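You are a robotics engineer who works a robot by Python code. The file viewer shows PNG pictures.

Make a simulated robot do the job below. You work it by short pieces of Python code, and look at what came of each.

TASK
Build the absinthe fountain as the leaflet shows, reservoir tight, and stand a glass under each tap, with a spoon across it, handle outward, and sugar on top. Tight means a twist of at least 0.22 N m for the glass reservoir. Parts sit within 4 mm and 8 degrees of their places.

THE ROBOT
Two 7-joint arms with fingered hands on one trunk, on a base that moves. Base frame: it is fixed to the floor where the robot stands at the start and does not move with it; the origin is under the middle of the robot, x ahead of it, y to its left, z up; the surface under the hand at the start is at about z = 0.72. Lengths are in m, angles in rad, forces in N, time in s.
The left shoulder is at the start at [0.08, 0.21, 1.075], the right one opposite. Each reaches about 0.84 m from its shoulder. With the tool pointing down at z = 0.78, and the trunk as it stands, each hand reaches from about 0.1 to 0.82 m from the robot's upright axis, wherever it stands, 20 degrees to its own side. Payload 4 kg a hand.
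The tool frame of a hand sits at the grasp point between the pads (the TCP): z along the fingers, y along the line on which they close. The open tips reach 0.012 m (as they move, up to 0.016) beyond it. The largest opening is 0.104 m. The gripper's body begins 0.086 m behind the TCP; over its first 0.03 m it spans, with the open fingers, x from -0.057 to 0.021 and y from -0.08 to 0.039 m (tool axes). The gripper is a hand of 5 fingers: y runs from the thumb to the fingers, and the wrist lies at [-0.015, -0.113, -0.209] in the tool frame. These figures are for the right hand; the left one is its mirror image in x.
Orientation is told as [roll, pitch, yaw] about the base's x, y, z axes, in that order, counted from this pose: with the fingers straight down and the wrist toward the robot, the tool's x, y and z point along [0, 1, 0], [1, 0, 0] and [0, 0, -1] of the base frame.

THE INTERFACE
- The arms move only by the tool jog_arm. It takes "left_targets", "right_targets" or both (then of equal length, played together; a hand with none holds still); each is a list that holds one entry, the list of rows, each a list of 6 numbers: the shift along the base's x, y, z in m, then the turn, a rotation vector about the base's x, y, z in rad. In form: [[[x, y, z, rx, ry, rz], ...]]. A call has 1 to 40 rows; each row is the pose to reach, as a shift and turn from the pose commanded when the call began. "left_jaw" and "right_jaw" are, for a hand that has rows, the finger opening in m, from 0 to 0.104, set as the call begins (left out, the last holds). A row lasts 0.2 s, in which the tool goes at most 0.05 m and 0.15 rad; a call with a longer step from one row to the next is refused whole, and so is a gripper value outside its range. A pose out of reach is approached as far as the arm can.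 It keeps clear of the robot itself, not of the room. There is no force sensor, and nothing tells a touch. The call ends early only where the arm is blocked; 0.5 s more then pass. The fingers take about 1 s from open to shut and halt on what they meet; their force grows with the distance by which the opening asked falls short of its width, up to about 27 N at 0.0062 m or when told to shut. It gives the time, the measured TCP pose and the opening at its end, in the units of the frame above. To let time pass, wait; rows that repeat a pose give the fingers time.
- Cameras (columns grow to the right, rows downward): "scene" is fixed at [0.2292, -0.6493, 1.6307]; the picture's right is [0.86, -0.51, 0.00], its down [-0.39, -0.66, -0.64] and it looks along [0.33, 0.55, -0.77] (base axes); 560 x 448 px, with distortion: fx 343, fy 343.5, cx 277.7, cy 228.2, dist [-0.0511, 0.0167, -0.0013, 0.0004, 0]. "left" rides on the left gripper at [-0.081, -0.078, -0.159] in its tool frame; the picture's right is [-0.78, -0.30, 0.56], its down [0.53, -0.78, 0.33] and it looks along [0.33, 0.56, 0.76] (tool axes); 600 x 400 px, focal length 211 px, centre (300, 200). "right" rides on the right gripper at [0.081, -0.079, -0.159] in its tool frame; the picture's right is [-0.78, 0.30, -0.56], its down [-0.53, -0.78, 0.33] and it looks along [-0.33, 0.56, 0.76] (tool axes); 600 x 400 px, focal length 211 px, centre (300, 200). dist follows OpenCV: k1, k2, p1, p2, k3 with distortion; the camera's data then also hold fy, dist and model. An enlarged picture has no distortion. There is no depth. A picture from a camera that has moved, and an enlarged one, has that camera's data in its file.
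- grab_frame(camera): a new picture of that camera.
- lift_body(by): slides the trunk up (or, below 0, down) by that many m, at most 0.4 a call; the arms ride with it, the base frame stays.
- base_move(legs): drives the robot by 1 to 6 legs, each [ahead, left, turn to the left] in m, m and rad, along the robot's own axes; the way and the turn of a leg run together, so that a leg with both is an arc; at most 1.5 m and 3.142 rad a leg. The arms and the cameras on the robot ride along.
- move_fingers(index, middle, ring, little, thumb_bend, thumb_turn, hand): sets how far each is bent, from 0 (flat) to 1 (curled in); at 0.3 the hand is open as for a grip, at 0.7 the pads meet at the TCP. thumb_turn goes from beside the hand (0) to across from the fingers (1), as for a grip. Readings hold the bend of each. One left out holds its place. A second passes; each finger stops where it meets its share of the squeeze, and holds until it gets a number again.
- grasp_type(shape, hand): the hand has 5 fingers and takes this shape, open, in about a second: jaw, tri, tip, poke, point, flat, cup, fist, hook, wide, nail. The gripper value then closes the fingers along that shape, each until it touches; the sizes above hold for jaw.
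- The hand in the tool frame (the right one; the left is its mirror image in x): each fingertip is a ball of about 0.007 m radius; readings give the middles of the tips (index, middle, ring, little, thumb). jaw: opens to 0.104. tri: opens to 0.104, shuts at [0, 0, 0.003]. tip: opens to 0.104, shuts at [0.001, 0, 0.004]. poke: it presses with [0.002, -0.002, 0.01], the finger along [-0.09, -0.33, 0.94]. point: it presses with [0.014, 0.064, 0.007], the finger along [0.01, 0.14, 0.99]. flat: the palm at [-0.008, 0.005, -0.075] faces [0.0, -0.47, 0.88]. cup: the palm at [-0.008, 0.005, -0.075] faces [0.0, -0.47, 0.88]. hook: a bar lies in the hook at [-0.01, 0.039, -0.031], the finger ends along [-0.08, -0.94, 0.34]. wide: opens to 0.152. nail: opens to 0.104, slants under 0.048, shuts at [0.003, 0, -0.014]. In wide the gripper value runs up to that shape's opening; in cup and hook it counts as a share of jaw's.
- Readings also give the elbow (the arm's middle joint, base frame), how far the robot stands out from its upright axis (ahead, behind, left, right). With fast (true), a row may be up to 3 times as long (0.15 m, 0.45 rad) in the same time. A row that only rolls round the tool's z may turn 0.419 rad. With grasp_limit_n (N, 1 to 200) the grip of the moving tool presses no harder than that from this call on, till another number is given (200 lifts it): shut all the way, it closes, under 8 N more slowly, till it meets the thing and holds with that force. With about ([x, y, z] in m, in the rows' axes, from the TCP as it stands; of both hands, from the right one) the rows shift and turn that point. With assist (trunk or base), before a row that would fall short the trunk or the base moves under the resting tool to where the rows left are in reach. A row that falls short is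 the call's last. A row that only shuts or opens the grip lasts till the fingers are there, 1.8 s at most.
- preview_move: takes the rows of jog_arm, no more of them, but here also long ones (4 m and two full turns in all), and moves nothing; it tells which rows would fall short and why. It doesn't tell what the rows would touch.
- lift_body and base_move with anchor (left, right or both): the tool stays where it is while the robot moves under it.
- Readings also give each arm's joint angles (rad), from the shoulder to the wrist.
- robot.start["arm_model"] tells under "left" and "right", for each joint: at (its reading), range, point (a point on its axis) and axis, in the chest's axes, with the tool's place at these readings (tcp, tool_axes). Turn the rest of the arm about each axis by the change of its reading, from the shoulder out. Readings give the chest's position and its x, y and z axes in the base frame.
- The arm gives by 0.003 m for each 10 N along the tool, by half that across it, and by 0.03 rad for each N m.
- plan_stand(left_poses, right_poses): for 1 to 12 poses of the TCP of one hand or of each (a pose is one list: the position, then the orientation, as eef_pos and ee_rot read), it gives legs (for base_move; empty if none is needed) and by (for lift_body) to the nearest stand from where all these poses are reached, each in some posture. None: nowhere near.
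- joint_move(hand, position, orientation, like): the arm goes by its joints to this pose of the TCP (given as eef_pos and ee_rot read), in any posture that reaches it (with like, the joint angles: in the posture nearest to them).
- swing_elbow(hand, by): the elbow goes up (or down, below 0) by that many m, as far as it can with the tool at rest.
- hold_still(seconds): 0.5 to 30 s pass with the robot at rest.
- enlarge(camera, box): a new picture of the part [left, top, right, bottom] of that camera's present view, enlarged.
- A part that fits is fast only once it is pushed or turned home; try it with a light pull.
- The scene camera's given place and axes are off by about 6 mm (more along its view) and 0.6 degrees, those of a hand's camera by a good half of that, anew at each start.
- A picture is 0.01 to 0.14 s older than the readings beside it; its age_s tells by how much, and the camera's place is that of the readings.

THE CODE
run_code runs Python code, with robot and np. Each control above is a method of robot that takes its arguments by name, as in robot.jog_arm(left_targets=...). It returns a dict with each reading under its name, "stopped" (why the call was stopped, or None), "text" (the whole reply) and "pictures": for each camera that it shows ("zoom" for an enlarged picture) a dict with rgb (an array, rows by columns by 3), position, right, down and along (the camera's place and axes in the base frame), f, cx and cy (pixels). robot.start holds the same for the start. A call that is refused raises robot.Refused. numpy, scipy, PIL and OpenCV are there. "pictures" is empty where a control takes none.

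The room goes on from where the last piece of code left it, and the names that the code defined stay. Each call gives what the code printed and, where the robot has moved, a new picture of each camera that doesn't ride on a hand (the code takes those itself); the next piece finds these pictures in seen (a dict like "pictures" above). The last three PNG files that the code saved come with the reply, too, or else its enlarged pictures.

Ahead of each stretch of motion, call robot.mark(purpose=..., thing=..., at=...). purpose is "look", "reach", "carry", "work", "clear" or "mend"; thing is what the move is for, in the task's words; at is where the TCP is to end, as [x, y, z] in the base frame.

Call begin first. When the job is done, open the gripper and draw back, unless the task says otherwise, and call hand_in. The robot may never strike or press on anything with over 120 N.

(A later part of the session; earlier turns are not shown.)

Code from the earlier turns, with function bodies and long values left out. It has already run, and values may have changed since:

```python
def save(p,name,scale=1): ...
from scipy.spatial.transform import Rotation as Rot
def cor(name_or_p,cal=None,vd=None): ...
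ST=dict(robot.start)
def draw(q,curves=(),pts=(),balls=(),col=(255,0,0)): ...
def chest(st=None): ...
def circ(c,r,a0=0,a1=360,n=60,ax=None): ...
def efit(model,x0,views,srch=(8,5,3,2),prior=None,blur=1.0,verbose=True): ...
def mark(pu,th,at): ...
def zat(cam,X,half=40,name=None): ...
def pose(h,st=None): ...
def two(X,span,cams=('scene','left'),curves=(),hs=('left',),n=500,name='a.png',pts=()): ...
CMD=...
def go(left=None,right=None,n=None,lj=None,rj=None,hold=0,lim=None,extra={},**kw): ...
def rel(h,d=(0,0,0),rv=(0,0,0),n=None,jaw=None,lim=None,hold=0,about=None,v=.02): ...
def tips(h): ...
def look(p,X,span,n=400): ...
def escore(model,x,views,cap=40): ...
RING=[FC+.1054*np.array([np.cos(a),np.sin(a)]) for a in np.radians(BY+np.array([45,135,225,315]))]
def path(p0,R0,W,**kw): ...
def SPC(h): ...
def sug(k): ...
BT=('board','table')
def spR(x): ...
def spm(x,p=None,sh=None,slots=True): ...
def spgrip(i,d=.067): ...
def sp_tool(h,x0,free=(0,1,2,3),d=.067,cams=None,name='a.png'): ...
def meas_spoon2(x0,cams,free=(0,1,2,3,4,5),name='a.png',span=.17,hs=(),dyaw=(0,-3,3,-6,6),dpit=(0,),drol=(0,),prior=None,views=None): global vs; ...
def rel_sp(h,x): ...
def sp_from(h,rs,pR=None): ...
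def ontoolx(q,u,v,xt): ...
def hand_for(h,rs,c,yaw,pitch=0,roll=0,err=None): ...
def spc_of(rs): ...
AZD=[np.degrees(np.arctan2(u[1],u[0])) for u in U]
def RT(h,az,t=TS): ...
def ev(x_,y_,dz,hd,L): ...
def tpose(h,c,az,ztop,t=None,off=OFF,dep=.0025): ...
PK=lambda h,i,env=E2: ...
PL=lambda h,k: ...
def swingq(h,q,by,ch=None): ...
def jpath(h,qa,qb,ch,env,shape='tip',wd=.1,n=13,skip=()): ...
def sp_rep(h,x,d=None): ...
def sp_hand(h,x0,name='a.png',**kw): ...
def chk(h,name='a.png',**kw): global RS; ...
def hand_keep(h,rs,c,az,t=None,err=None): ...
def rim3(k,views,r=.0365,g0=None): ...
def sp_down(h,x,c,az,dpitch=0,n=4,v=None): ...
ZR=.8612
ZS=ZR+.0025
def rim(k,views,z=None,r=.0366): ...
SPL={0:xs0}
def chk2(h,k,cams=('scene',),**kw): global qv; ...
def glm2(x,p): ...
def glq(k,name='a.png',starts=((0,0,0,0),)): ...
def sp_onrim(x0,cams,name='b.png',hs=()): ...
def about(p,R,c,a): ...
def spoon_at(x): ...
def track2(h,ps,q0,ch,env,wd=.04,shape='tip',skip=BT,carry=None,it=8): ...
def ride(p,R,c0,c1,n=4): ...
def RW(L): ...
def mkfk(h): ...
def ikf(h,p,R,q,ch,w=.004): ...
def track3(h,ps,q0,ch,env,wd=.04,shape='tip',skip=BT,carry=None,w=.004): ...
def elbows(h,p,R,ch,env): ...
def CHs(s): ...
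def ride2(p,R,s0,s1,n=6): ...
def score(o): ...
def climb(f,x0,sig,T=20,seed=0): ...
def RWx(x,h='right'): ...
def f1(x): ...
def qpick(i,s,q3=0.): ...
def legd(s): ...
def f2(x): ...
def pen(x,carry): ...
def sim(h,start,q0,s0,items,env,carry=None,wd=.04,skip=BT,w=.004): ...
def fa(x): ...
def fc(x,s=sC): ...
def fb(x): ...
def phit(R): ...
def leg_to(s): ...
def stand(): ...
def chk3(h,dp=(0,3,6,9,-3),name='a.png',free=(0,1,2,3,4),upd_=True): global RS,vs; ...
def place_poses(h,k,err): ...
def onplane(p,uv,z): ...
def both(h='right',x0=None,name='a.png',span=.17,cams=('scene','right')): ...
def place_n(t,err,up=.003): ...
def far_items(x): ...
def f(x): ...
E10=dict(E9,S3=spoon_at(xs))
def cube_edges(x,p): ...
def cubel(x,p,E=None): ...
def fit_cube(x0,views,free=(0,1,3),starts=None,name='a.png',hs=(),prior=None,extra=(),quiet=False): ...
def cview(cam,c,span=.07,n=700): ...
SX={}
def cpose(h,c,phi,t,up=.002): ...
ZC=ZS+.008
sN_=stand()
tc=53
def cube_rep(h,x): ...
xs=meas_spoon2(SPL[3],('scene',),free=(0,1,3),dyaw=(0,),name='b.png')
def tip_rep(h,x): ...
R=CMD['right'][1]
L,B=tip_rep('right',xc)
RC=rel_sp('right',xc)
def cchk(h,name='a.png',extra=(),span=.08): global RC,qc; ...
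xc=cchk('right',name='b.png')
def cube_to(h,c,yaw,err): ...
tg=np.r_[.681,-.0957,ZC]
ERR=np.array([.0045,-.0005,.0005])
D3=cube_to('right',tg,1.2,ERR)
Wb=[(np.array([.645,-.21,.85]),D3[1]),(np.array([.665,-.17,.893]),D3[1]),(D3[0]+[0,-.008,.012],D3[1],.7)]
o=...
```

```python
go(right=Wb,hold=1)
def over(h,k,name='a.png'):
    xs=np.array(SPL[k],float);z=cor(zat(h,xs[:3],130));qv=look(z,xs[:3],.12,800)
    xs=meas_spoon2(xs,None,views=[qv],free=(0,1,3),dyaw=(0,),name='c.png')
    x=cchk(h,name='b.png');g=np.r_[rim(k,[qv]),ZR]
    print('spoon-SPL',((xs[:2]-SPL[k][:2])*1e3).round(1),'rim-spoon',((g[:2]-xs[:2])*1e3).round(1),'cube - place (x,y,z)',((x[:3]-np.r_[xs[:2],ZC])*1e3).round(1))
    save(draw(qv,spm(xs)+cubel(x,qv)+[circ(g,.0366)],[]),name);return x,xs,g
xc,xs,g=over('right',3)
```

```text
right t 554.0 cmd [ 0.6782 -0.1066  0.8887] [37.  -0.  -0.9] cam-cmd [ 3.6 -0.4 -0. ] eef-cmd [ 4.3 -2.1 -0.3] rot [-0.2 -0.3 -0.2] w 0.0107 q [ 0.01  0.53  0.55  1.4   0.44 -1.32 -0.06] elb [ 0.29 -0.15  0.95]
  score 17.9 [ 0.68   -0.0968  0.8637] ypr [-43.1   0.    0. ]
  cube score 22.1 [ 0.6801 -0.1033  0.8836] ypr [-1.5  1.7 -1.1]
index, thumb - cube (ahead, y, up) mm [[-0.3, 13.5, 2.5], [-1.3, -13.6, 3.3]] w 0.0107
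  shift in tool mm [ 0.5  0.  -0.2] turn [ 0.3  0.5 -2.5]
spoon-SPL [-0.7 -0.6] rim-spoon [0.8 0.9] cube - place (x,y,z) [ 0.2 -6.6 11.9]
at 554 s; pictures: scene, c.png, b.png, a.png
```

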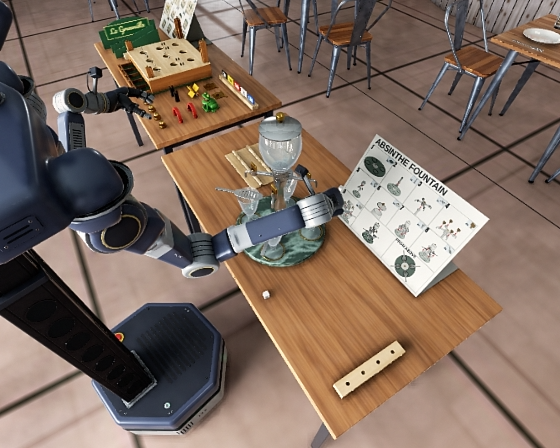

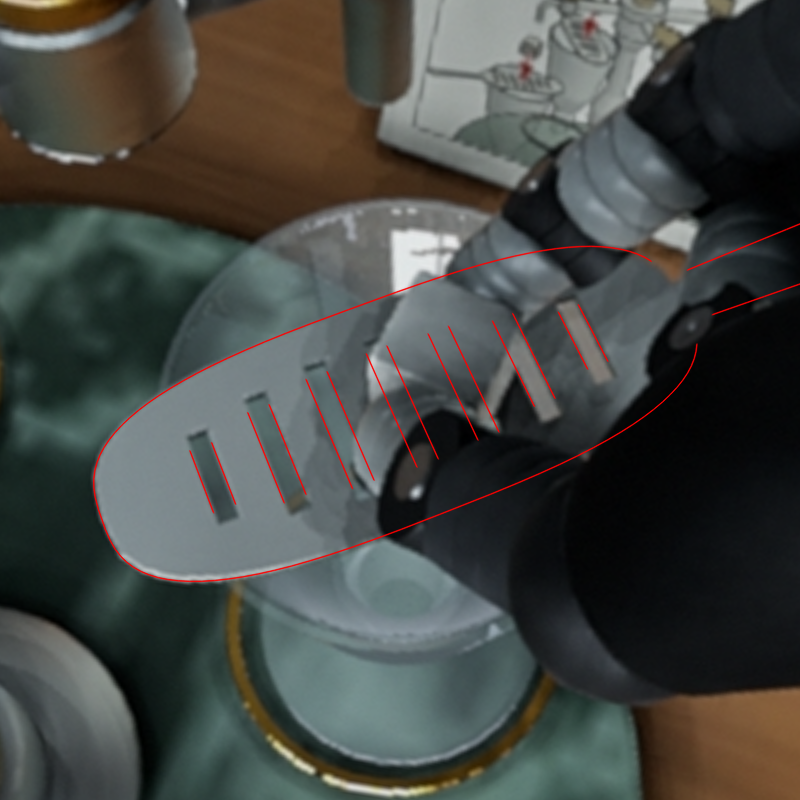

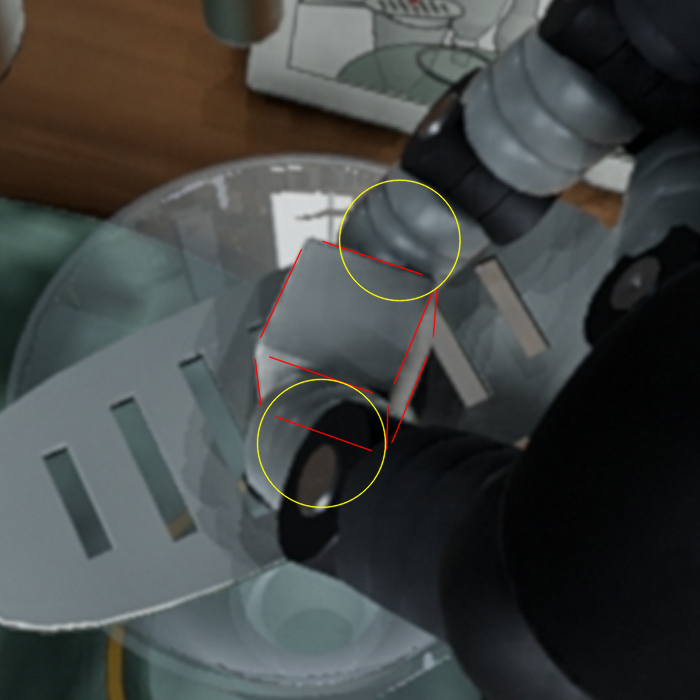

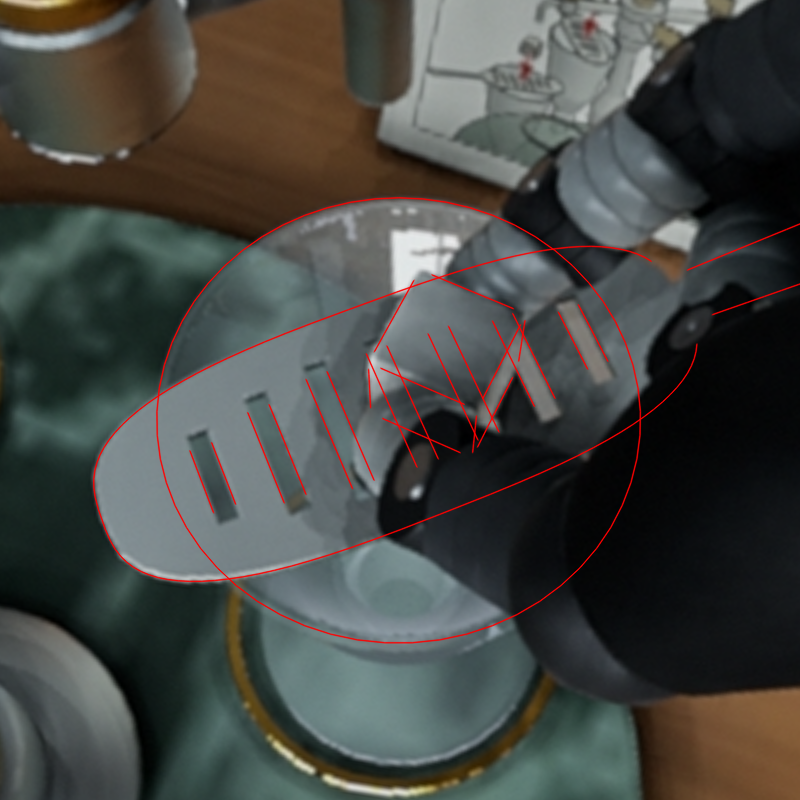

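```python
def cube_down(h,x,c,yaw):
    p,R=CMD[h];Q=Rot.from_euler('z',((np.radians(yaw)-x[3]+np.pi/4)%(np.pi/2)-np.pi/4)).as_matrix();pa=pose(h)[0];pn=np.array(c)+Q@(pa-x[:3]);d=pn-pa
    go(**{h:[(p+d*[1,1,.55],Q@R,.35),(p+d,Q@R,.2)]},hold=1)
cube_down('right',xc,np.r_[(xs[:2]+g[:2])/2,ZC+.0006],1.2)
xc,xs,g=over('right',3)
```

```text
right t 555.3 cmd [ 0.6786 -0.0996  0.8774] [37.   0.   1.8] cam-cmd [ 4.   0.8 -0.5] eef-cmd [ 3.2 -1.3  1.2] rot [-0.2 -0.3 -0.2] w 0.0114 q [ 0.02  0.54  0.54  1.35  0.46 -1.31 -0.11] elb [ 0.3  -0.15  0.95]
  score 17.4 [ 0.6797 -0.0964  0.8637] ypr [-43.   0.   0.]
  cube score 22.0 [ 0.6809 -0.0952  0.8711] ypr [ 1.4  0.9 -1.3]
index, thumb - cube (ahead, y, up) mm [[-0.5, 12.7, 3.3], [-2.0, -12.7, 3.4]] w 0.0114
  shift in tool mm [-0.5  0.1  0.5] turn [-0.2 -0.8  0.2]
spoon-SPL [-1.  -0.2] rim-spoon [0.1 0.7] cube - place (x,y,z) [ 1.2  1.1 -0.6]
at 555 s; pictures: scene, c.png, b.png, a.png
```

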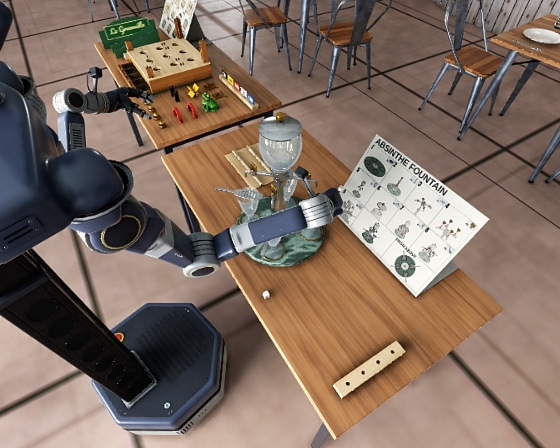

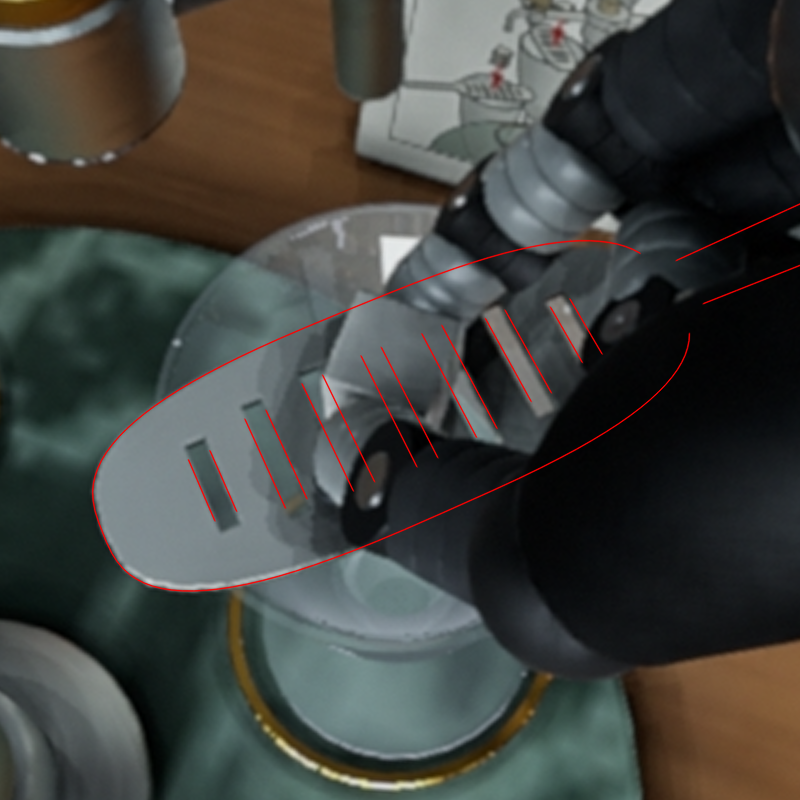

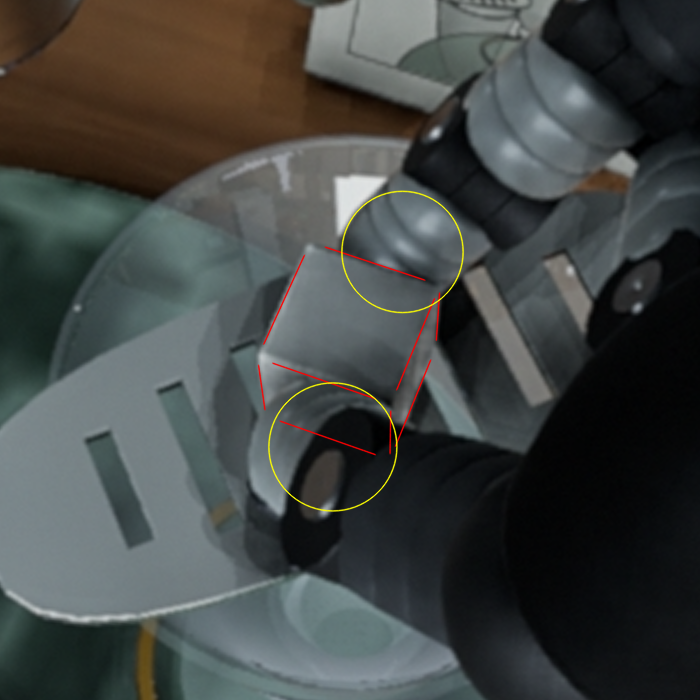

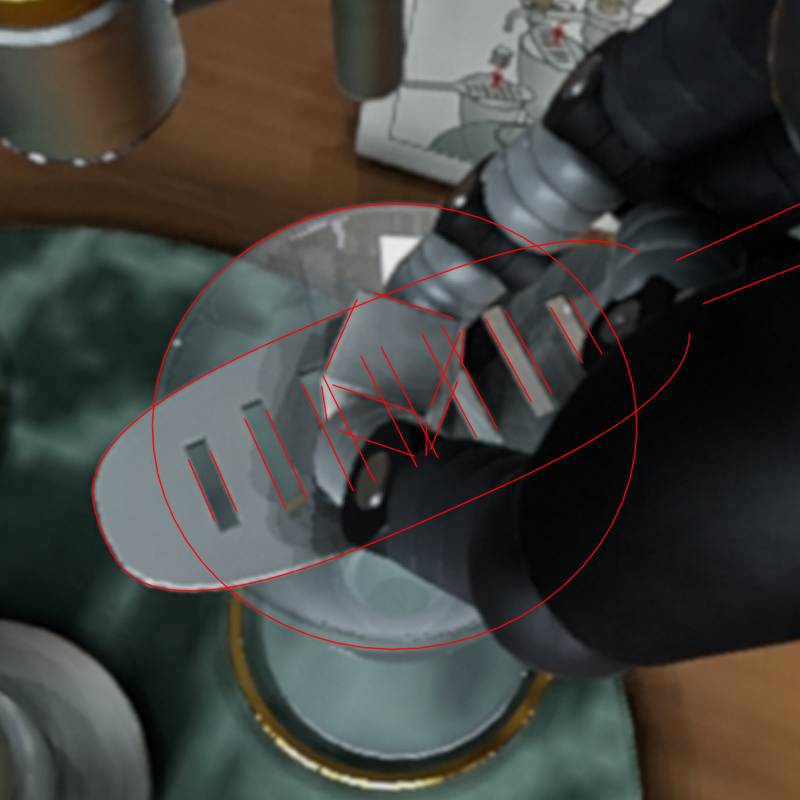

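```python
mark('clear','sugar cube on the far-right spoon',CMD['right'][0]+[0,-.04,.03])
rel('right',n=1,jaw=.028,hold=1)
def cube_rest(h,k,xc,name='a.png'):
    xs=np.array(SPL[k],float);z=cor(zat(h,xs[:3],130));qv=look(z,xs[:3],.12,800)
    xs=meas_spoon2(xs,None,views=[qv],free=(0,1,3),dyaw=(0,),name='c.png')
    x0=np.r_[xc[:2],ZC,xc[3],0,0];x=fit_cube(x0,[look(z,x0[:3],.08,700)],hs=(h,),name=name,extra=spm(xs));tip_rep(h,x)
    print('spoon-SPL',((xs[:2]-SPL[k][:2])*1e3).round(1),'cube - blade middle',((x[:2]-xs[:2])*1e3).round(1),'yaw',np.degrees(x[3]).round(1));return x
CUB={3:cube_rest('right',3,xc)}
G1_=cpose('right',SX[1],90+np.degrees(SX[1][3]),tc);p,R=CMD['right']
Wc=[(p-R[:,2]*.028,R,.5),(np.array([.645,-.19,.905]),R),(np.array([.54,-.27,.88]),G1_[1]),(np.array([.455,-.255,.81]),G1_[1]),(G1_[0]+[0,-.005,.035]-ERR,G1_[1])]
q3,o=sim('right',Wc[0],ST['right_joint angles'],sN_,[('w',Wc[1:]+[G1_])],E10,wd=.03,skip=BT);print('to s1',o)
for k in ('S2','G2','base','taps','res'):
    q3,o=sim('right',Wc[0],ST['right_joint angles'],sN_,[('w',Wc[1:]+[G1_])],{k:E10[k]},wd=.03,skip=BT);print(o['arm'],o['hand'])
```

```text
right t 557.0 cmd [ 0.6786 -0.0996  0.8774] [37.   0.   1.8] cam-cmd [ 3.9  0.8 -0.5] eef-cmd [ 3.1 -1.3  1.3] rot [-0.2 -0.3 -0.2] w 0.0262 q [ 0.02  0.54  0.54  1.35  0.46 -1.31 -0.11] elb [ 0.3  -0.15  0.95]
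  score 16.9 [ 0.6796 -0.0965  0.8637] ypr [-43.5   0.    0. ]
  cube score 31.0 [ 0.6797 -0.0961  0.8717] ypr [2.9 0.  0. ]
  cube score 31.0 [ 0.6797 -0.0961  0.8717] ypr [2.9 0.  0. ]
index, thumb - cube (ahead, y, up) mm [[-0.3, 23.9, 2.2], [-1.0, -19.0, 3.3]] w 0.0262
spoon-SPL [-1.1 -0.4] cube - blade middle [0.1 0.4] yaw 2.9
Traceback (most recent call last):
  File "code280", line 11, in <module>
    q3,o=sim('right',Wc[0],ST['right_joint angles'],sN_,[('w',Wc[1:]+[G1_])],E10,wd=.03,skip=BT);print('to s1',o)
         ~~~^^^^^^^^^^^^^^^^^^^^^^^^^^^^^^^^^^^^^^^^^^^^^^^^^^^^^^^^^^^^^^^^^^^^^^^^^^^^^^^^^^^^
  File "code219", line 6, in sim
    ps=path(*cur,it[1]);PS+=ps;CS+=[CHs(s)]*len(ps)
TypeError: path() takes 3 positional arguments but 4 were given
at 557 s; pictures: scene, c.png, a.png
```

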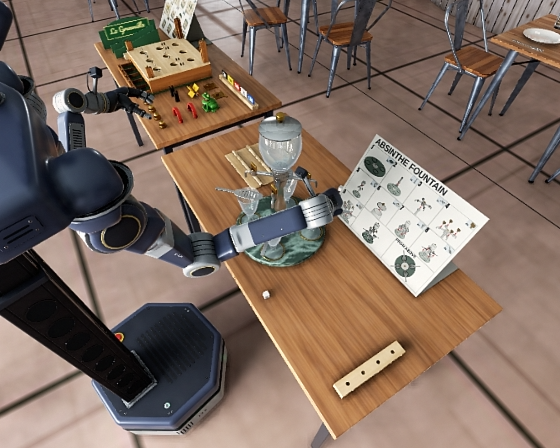

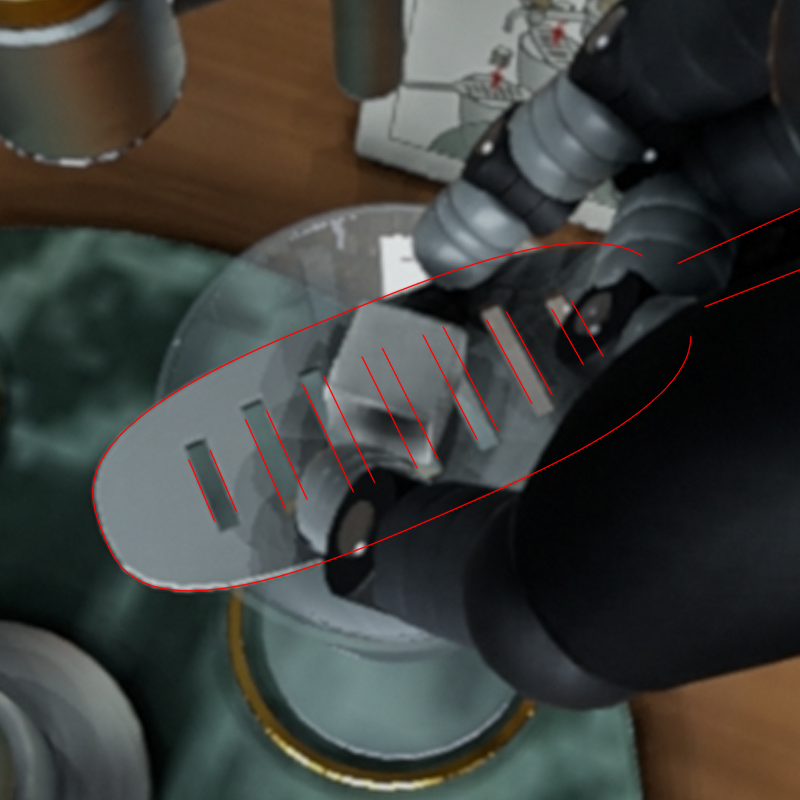

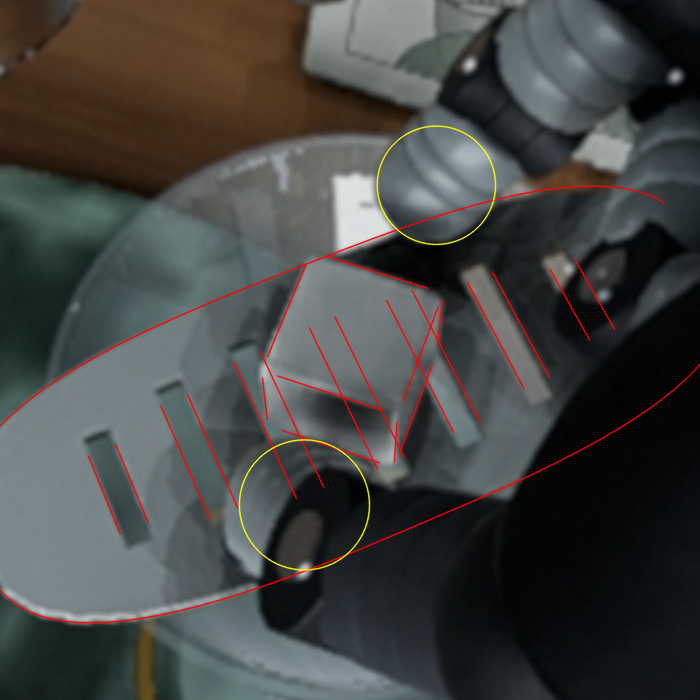

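```python
q3,o=sim('right',Wc[0][:2],ST['right_joint angles'],sN_,[('w',Wc[1:]+[G1_])],E10,wd=.03,skip=BT);print('to s1',o)
for k in ('S2','G2','base','taps','res'):
    q3,o=sim('right',Wc[0][:2],ST['right_joint angles'],sN_,[('w',Wc[1:]+[G1_])],{k:E10[k]},wd=.03,skip=BT);print(o['arm'],o['hand'])
D2=cpose('right',np.r_[SPL[2][:2],ZC],91.2,tc)
Wd=[(np.array([.455,-.25,.80]),G1_[1]),(np.array([.50,-.235,.895]),D2[1]),(np.array([.53,-.16,.905]),D2[1]),(D2[0]+[0,-.008,.012],D2[1])]
for k in ('S2','G2','taps','res'):
    q4,o=sim('right',G1_,q3,sN_,[('w',Wd)],{k:E10[k]},wd=.016,skip=BT,carry=np.array([[*RC[0],.011]]));print(o['arm'],o['hand'],o['n'])
print(o)
```

```text
to s1 {'err': 0.0, 'arm': (0.082, 'S2', 0), 'hand': (0.026, 'G3', 0), 'torso': 0.023, 'lim': 0.3, 'q': [0.29, -0.23, 0.61, 1.58, 1.03, -1.26, -0.65], 'elb': [[0.28, -0.18, 0.94], [0.17, -0.18, 0.91], [0.08, -0.18, 0.93]], 'n': [12], 'xmin': 0.439, 'ends': [[0.439, -0.223, 0.734]]}
(0.082, 'S2', 0) (0.073, 'S2', 7)
(0.126, 'G2', 0) (0.082, 'G2', 1)
(0.221, 'base', 0) (0.085, 'base', 11)
(0.094, 'taps', 0) (0.04, 'taps', 0)
(0.13, 'res', 0) (0.055, 'res', 0)
(0.129, 'S2', 9) (0.006, 'S2', 9) [10]
(0.178, 'G2', 9) (0.008, 'G2', 9) [10]
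(0.141, 'taps', 9) (0.033, 'taps', 9) [10]
(0.176, 'res', 9) (0.081, 'res', 9) [10]
{'err': 0.0, 'arm': (0.176, 'res', 9), 'hand': (0.081, 'res', 9), 'torso': 0.024, 'lim': 0.31, 'q': [-0.01, 0.05, 0.49, 1.92, 0.65, -1.38, 0.05], 'elb': [[0.16, -0.18, 0.91], [0.19, -0.18, 0.91], [0.16, -0.19, 0.91]], 'n': [10], 'xmin': 0.441, 'ends': [[0.535, -0.107, 0.888]]}
at 557 s; pictures: none, as the robot has not moved
```

```python
mark('reach','sugar cube for the near-right spoon',G1_[0])
go(right=Wc,hold=0)
xc=fit_cube(SX[1],[cview('right',SX[1],.09)],hs=('right',));L,B=tip_rep('right',xc)
def scene_top(k,name='b.png',cube=None):
    qv=two(np.r_[SPL[k][:2],ZS]+spR(SPL[k])[:,0]*.02,.15,cams=('scene',),hs=(),n=900,name='c.png')[0][1]
    xs=meas_spoon2(SPL[k],None,views=[qv],free=(0,1,3),dyaw=(0,),name='c.png');g=rim(k,[qv]);cv=spm(xs)+[circ(np.r_[g,ZR],.0366)]
    s='k %d rim-ring %s spoon-rim %s spoon yaw err %.1f'%(k,((g-RING[k])*1e3).round(1),((xs[:2]-g)*1e3).round(1),(np.degrees(xs[3])-AZD[k]+180)%360-180)
    if cube is not None:
        x=fit_cube(np.r_[xs[:2],ZC,cube[3],0,0],[cview('scene',np.r_[xs[:2],ZC],.06)],name='c.png',quiet=True);cv+=cubel(x,qv);s+=' cube-spoon %s yaw %.1f'%(((x[:2]-xs[:2])*1e3).round(1),np.degrees(x[3]))
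    print(s);im=draw(qv,cv,[]);save(im,name);return im
im=scene_top(3,cube=CUB[3])
```

```text
right t 560.1 cmd [ 0.4343 -0.2277  0.7685] [37.   0.  -0.7] cam-cmd [ 5.4 -0.8 -0.5] eef-cmd [ 4.6 -2.   0.1] rot [-0.2 -0.4 -0.1] w 0.0262 q [ 0.29 -0.22  0.65  1.69  1.01 -1.35 -0.57] elb [ 0.08 -0.18  0.92]
  cube score 18.3 [ 0.4382 -0.2211  0.7292] ypr [-2.7  0.   0. ]
  cube score 18.3 [ 0.4382 -0.2211  0.7292] ypr [-2.7  0.   0. ]
index, thumb - cube (ahead, y, up) mm [[-4.7, 23.0, 35.8], [-5.6, -19.9, 36.8]] w 0.0262
  score 32.6 [ 0.6807 -0.0963  0.8637] ypr [-43.6   0.    0. ]
  cube score 26.1 [ 0.6811 -0.096   0.8717] ypr [3.9 0.  0. ]
k 3 rim-ring [ 0.5 -0.3] spoon-rim [-0.8 -0.4] spoon yaw err 0.3 cube-spoon [0.4 0.3] yaw 3.9
at 560 s; pictures: scene, a.png, c.png, b.png
```

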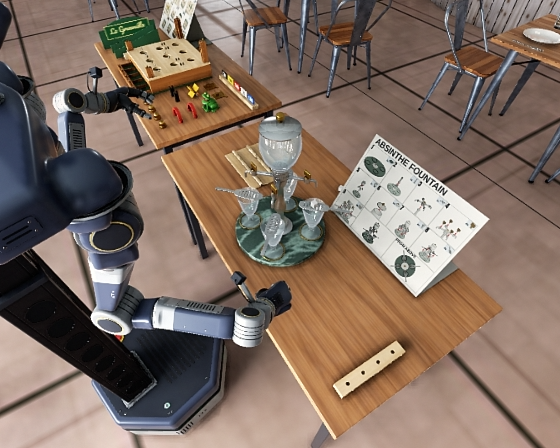

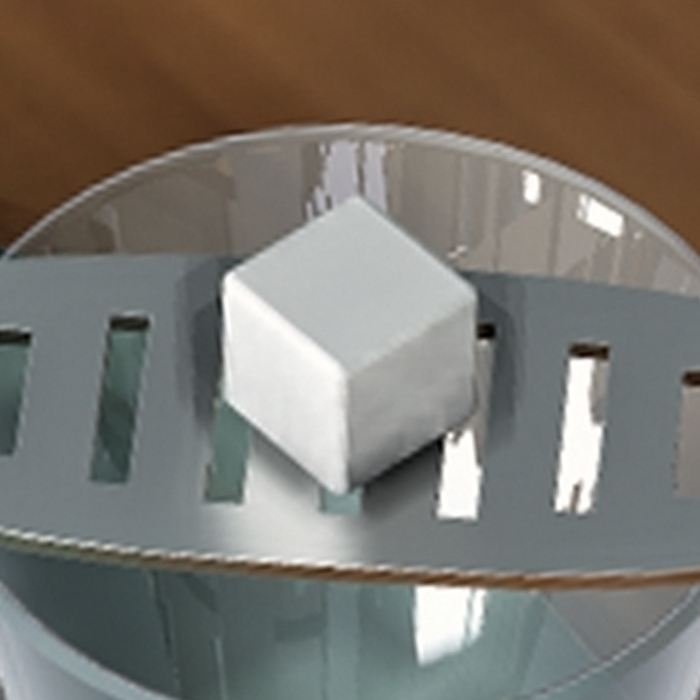

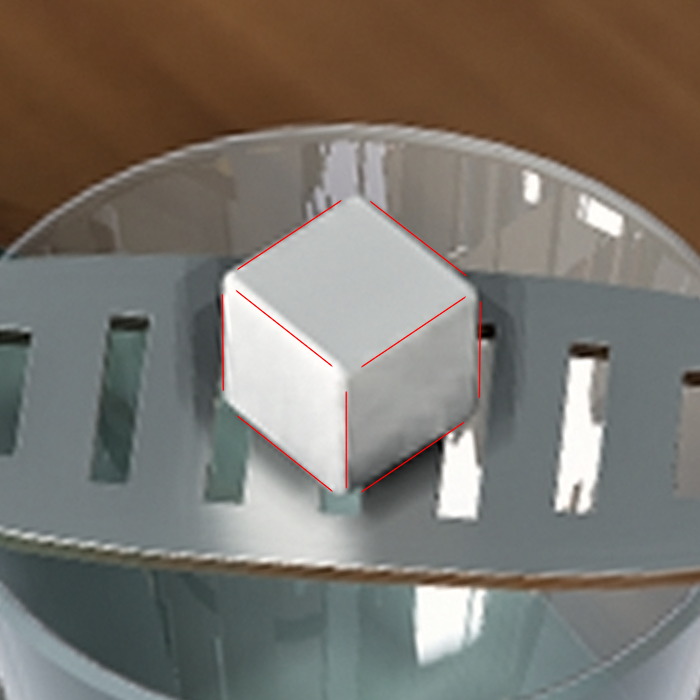

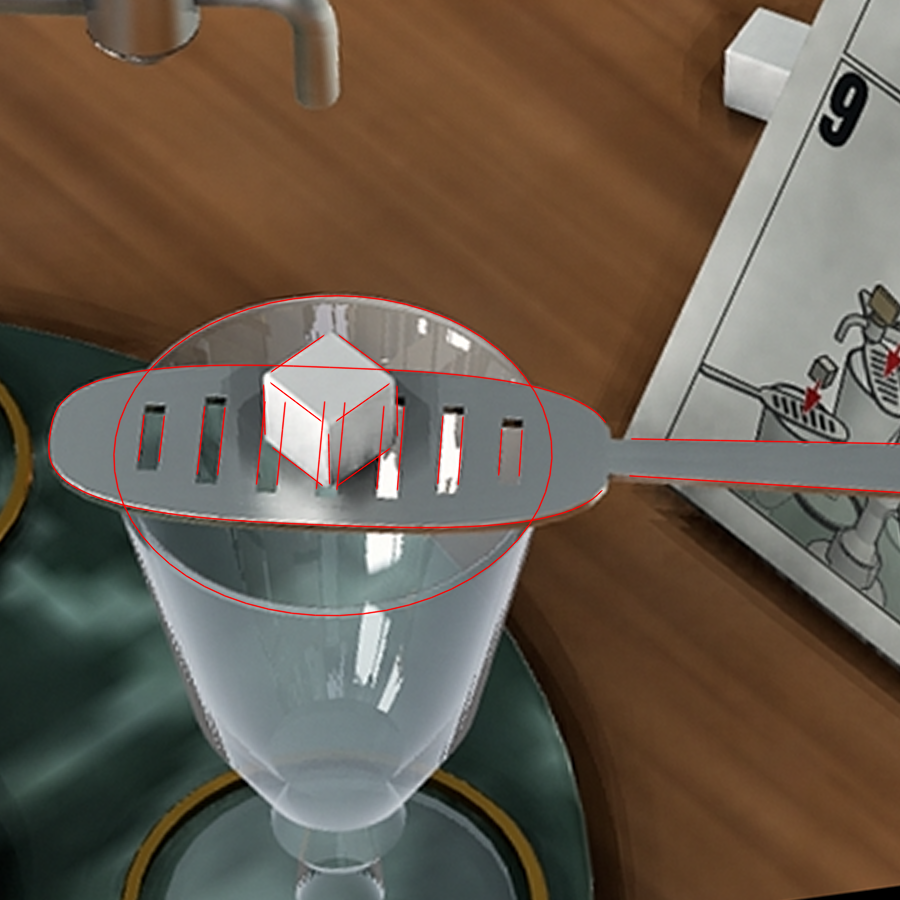

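```python
rel('right',d=B.T@np.array([.005,-.001,-.0345]),n=4,hold=1)
xc=fit_cube(xc,[cview('right',xc,.08)],hs=('right',));L,B=tip_rep('right',xc)
```

```text
right t 561.5 cmd [ 0.4335 -0.2227  0.734 ] [37.   0.  -0.7] cam-cmd [ 2.7 -1.   0.1] eef-cmd [ 3.5 -1.3  0.6] rot [-0.3 -0.4 -0.1] w 0.0262 q [ 0.29 -0.23  0.62  1.58  1.04 -1.26 -0.66] elb [ 0.08 -0.18  0.93]
  cube score 35.8 [ 0.4369 -0.221   0.7292] ypr [-1.5  0.   0. ]
  cube score 35.8 [ 0.4369 -0.221   0.7292] ypr [-1.5  0.   0. ]
index, thumb - cube (ahead, y, up) mm [[-0.1, 20.4, 1.9], [-0.9, -22.5, 3.0]] w 0.0262
at 562 s; pictures: scene, a.png
```

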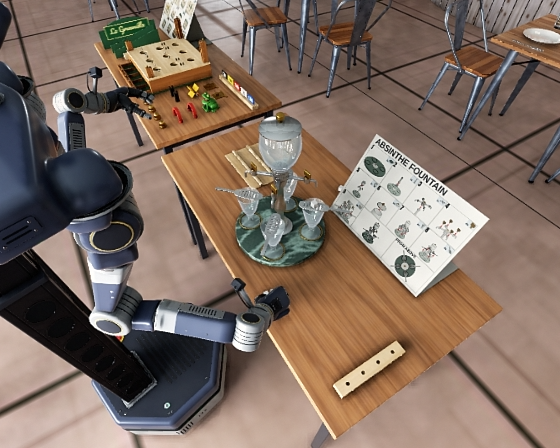

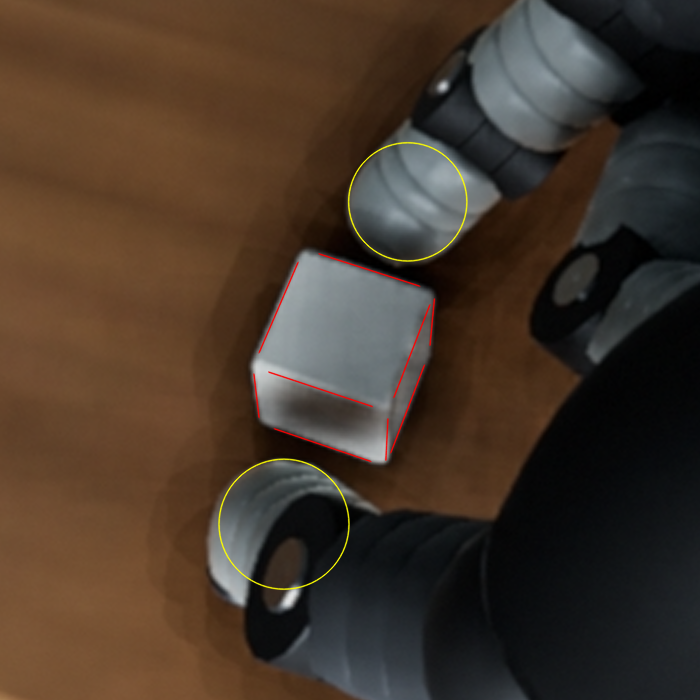

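```python
rel('right',n=1,jaw=0,hold=1,lim=5)
RC=rel_sp('right',xc);xc=cchk('right',name='b.png')
tg=np.r_[.5338,-.0978,ZC]
mark('carry','sugar cube onto the near-right spoon',tg)
rel('right',d=(0,0,.02),n=2)
xc=cchk('right')
ERR=np.array([.004,-.0008,.0003])
D2=cube_to('right',tg,0,ERR);print(D2[0],phit(D2[1]))
Wd=[(np.array([.452,-.245,.81]),D2[1]),(np.array([.495,-.23,.897]),D2[1]),(np.array([.525,-.16,.905]),D2[1]),(D2[0]+[0,-.008,.012],D2[1],.7)]
ps=path(*CMD['right'],[(w[0]+ERR,w[1]) for w in Wd])
for n in (len(ps)-2,len(ps)):
    print(track3('right',ps[:n],ST['right_joint angles'],chest(),E10,wd=.016,carry=np.array([[*RC[0],.011]]))[1])
```

```text
right t 562.8 cmd [ 0.4335 -0.2227  0.734 ] [37.   0.  -0.7] cam-cmd [ 2.9 -1.1  0.2] eef-cmd [ 3.6 -1.5  0.7] rot [-0.3 -0.4 -0.2] w 0.0086 q [ 0.29 -0.23  0.62  1.58  1.04 -1.26 -0.65] elb [ 0.08 -0.18  0.93]
  cube score 23.7 [ 0.4346 -0.2204  0.7272] ypr [-2.4 -1.  -1.2]
index, thumb - cube (ahead, y, up) mm [[1.4, 13.0, 3.8], [-0.8, -13.0, 4.1]] w 0.0086
  shift in tool mm [-0.7 -2.4  2. ] turn [-1.3 -1.  -0.9]
right t 563.7 cmd [ 0.4335 -0.2227  0.754 ] [37.   0.  -0.7] cam-cmd [ 3.2 -0.6  0.3] eef-cmd [ 3.7 -1.   1.8] rot [-0.4 -0.2 -0.1] w 0.0062 q [ 0.29 -0.24  0.62  1.66  1.03 -1.3  -0.6 ] elb [ 0.08 -0.18  0.93]
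  cube score 24.4 [ 0.4346 -0.22    0.7474] ypr [-0.3 -2.5 -1.1]
index, thumb - cube (ahead, y, up) mm [[1.4, 13.3, 3.6], [-0.9, -13.3, 3.5]] w 0.0062
  shift in tool mm [ 0.  -0.4 -0.1] turn [ 0.3 -1.6  2. ]
[ 0.532  -0.1003  0.8783] (np.float64(89.7), np.float64(53.0))
{'err': 0.0, 'arm': (0.149, 'S2', 6), 'hand': (0.022, 'S2', 6), 'torso': 0.023, 'lim': 0.33, 'q': [0.09, 0.09, 0.57, 1.93, 0.7, -1.52, -0.03], 'elb': [[0.14, -0.18, 0.91], [0.18, -0.18, 0.91], [0.17, -0.18, 0.91]]}
{'err': 0.0, 'arm': (0.131, 'S2', 8), 'hand': (0.006, 'S2', 8), 'torso': 0.023, 'lim': 0.33, 'q': [-0.01, 0.05, 0.48, 1.93, 0.63, -1.37, 0.08], 'elb': [[0.14, -0.18, 0.91], [0.18, -0.18, 0.91], [0.16, -0.19, 0.91]]}
at 564 s; pictures: scene, b.png, a.png
```

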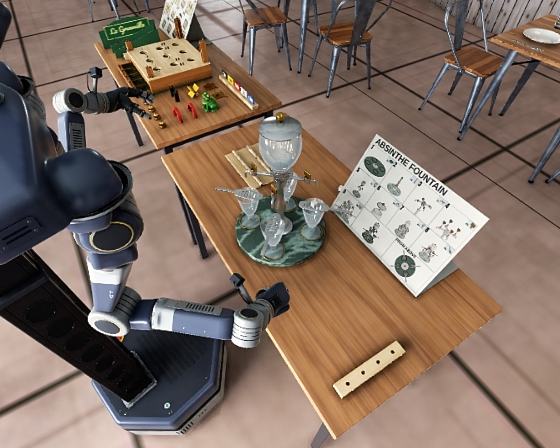

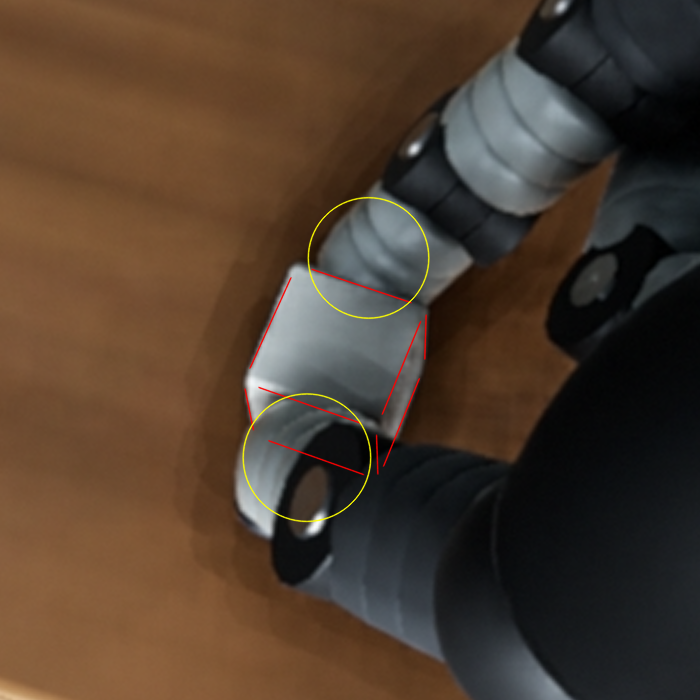

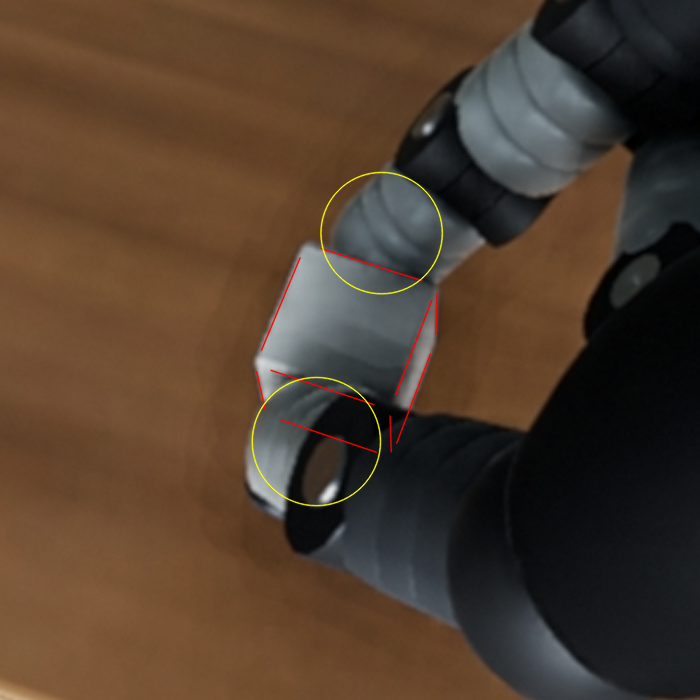

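```python
go(right=Wd,hold=1)
xc,xs,g=over('right',2)
```

```text
right t 566.1 cmd [ 0.532  -0.1083  0.8903] [37.   0.  -0.3] cam-cmd [ 4.4 -0.9  0.3] eef-cmd [ 3.5 -1.5  1.4] rot [-0.4 -0.4  0. ] w 0.0062 q [ 0.01  0.04  0.46  1.94  0.64 -1.37  0.08] elb [ 0.16 -0.19  0.92]
  score 16.8 [ 0.5348 -0.0983  0.8637] ypr [-135.1    0.     0. ]
  cube score 23.1 [ 0.5343 -0.1058  0.8834] ypr [ 0.5  1.9 -1.9]
index, thumb - cube (ahead, y, up) mm [[1.4, 13.3, 3.9], [-1.1, -13.3, 3.7]] w 0.0062
  shift in tool mm [-0.1  0.   0.3] turn [-0.8  4.5  0.5]
spoon-SPL [ 0.1 -0.9] rim-spoon [-1.   0.4] cube - place (x,y,z) [-0.6 -7.6 11.7]
at 566 s; pictures: scene, c.png, b.png, a.png
```

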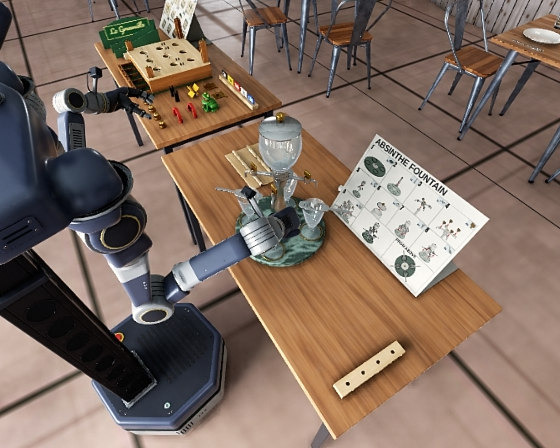

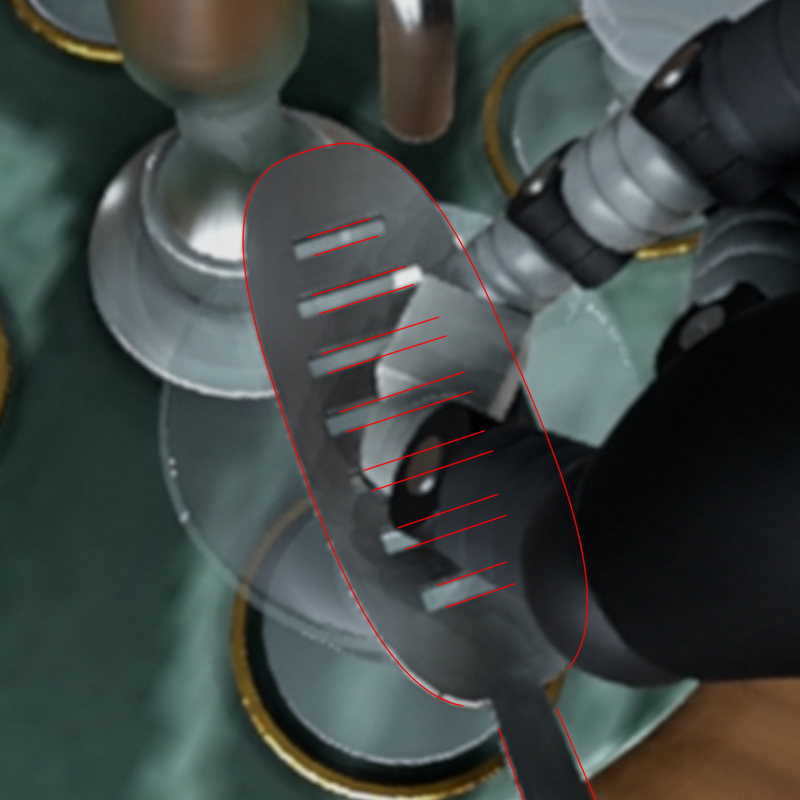

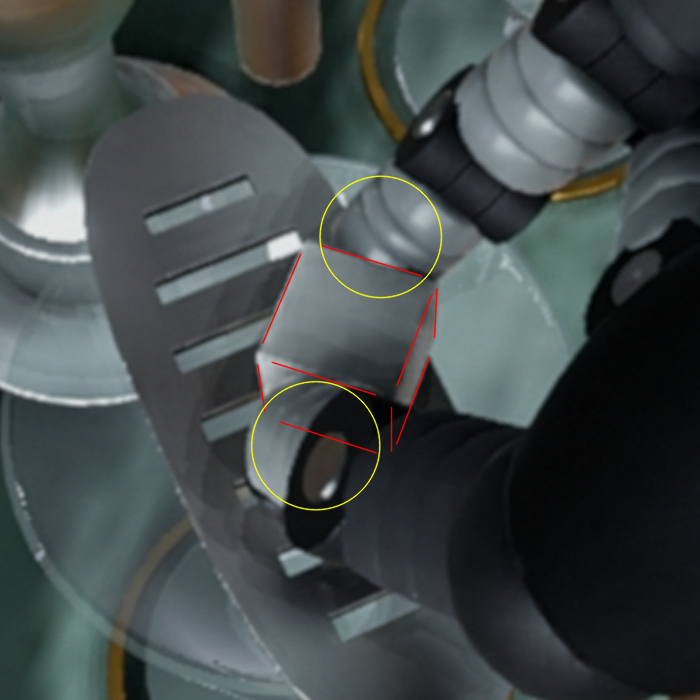

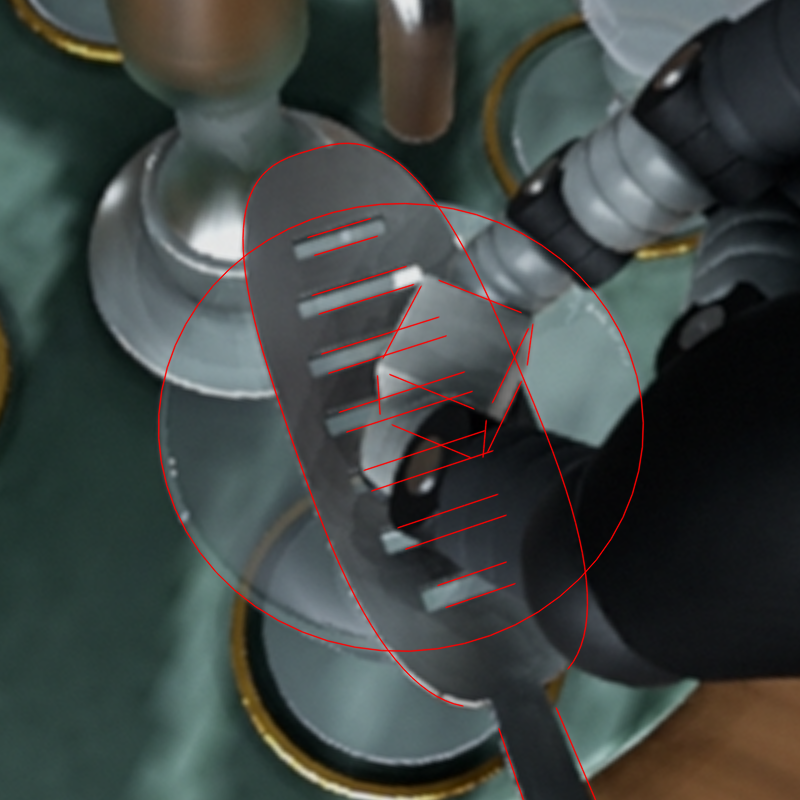

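```python
cube_down('right',xc,np.r_[xs[:2]+[-.0002,0],ZC-.0010],0.3)
xc,xs,g=over('right',2)
```

```text
right t 567.1 cmd [ 0.5323 -0.1007  0.8775] [37.  -0.  -0.5] cam-cmd [ 3.8  0.7 -0.9] eef-cmd [ 4.9 -2.1 -0. ] rot [-0.4 -0.2 -0.2] w 0.0068 q [-0.01  0.01  0.44  1.92  0.63 -1.3   0.09] elb [ 0.15 -0.19  0.91]
  score 15.7 [ 0.533  -0.0969  0.8637] ypr [-134.6    0.     0. ]
  cube score 22.0 [ 0.5341 -0.0966  0.8699] ypr [-2.7  1.8 -1.5]
index, thumb - cube (ahead, y, up) mm [[1.2, 13.2, 3.5], [-1.9, -13.1, 4.0]] w 0.0068
  shift in tool mm [ 0.3  0.1 -0.2] turn [ 0.6 -0.2 -2.8]
spoon-SPL [-1.7  0.4] rim-spoon [-0.8  0.4] cube - place (x,y,z) [ 1.1  0.3 -1.8]
at 567 s; pictures: scene, c.png, b.png, a.png
```

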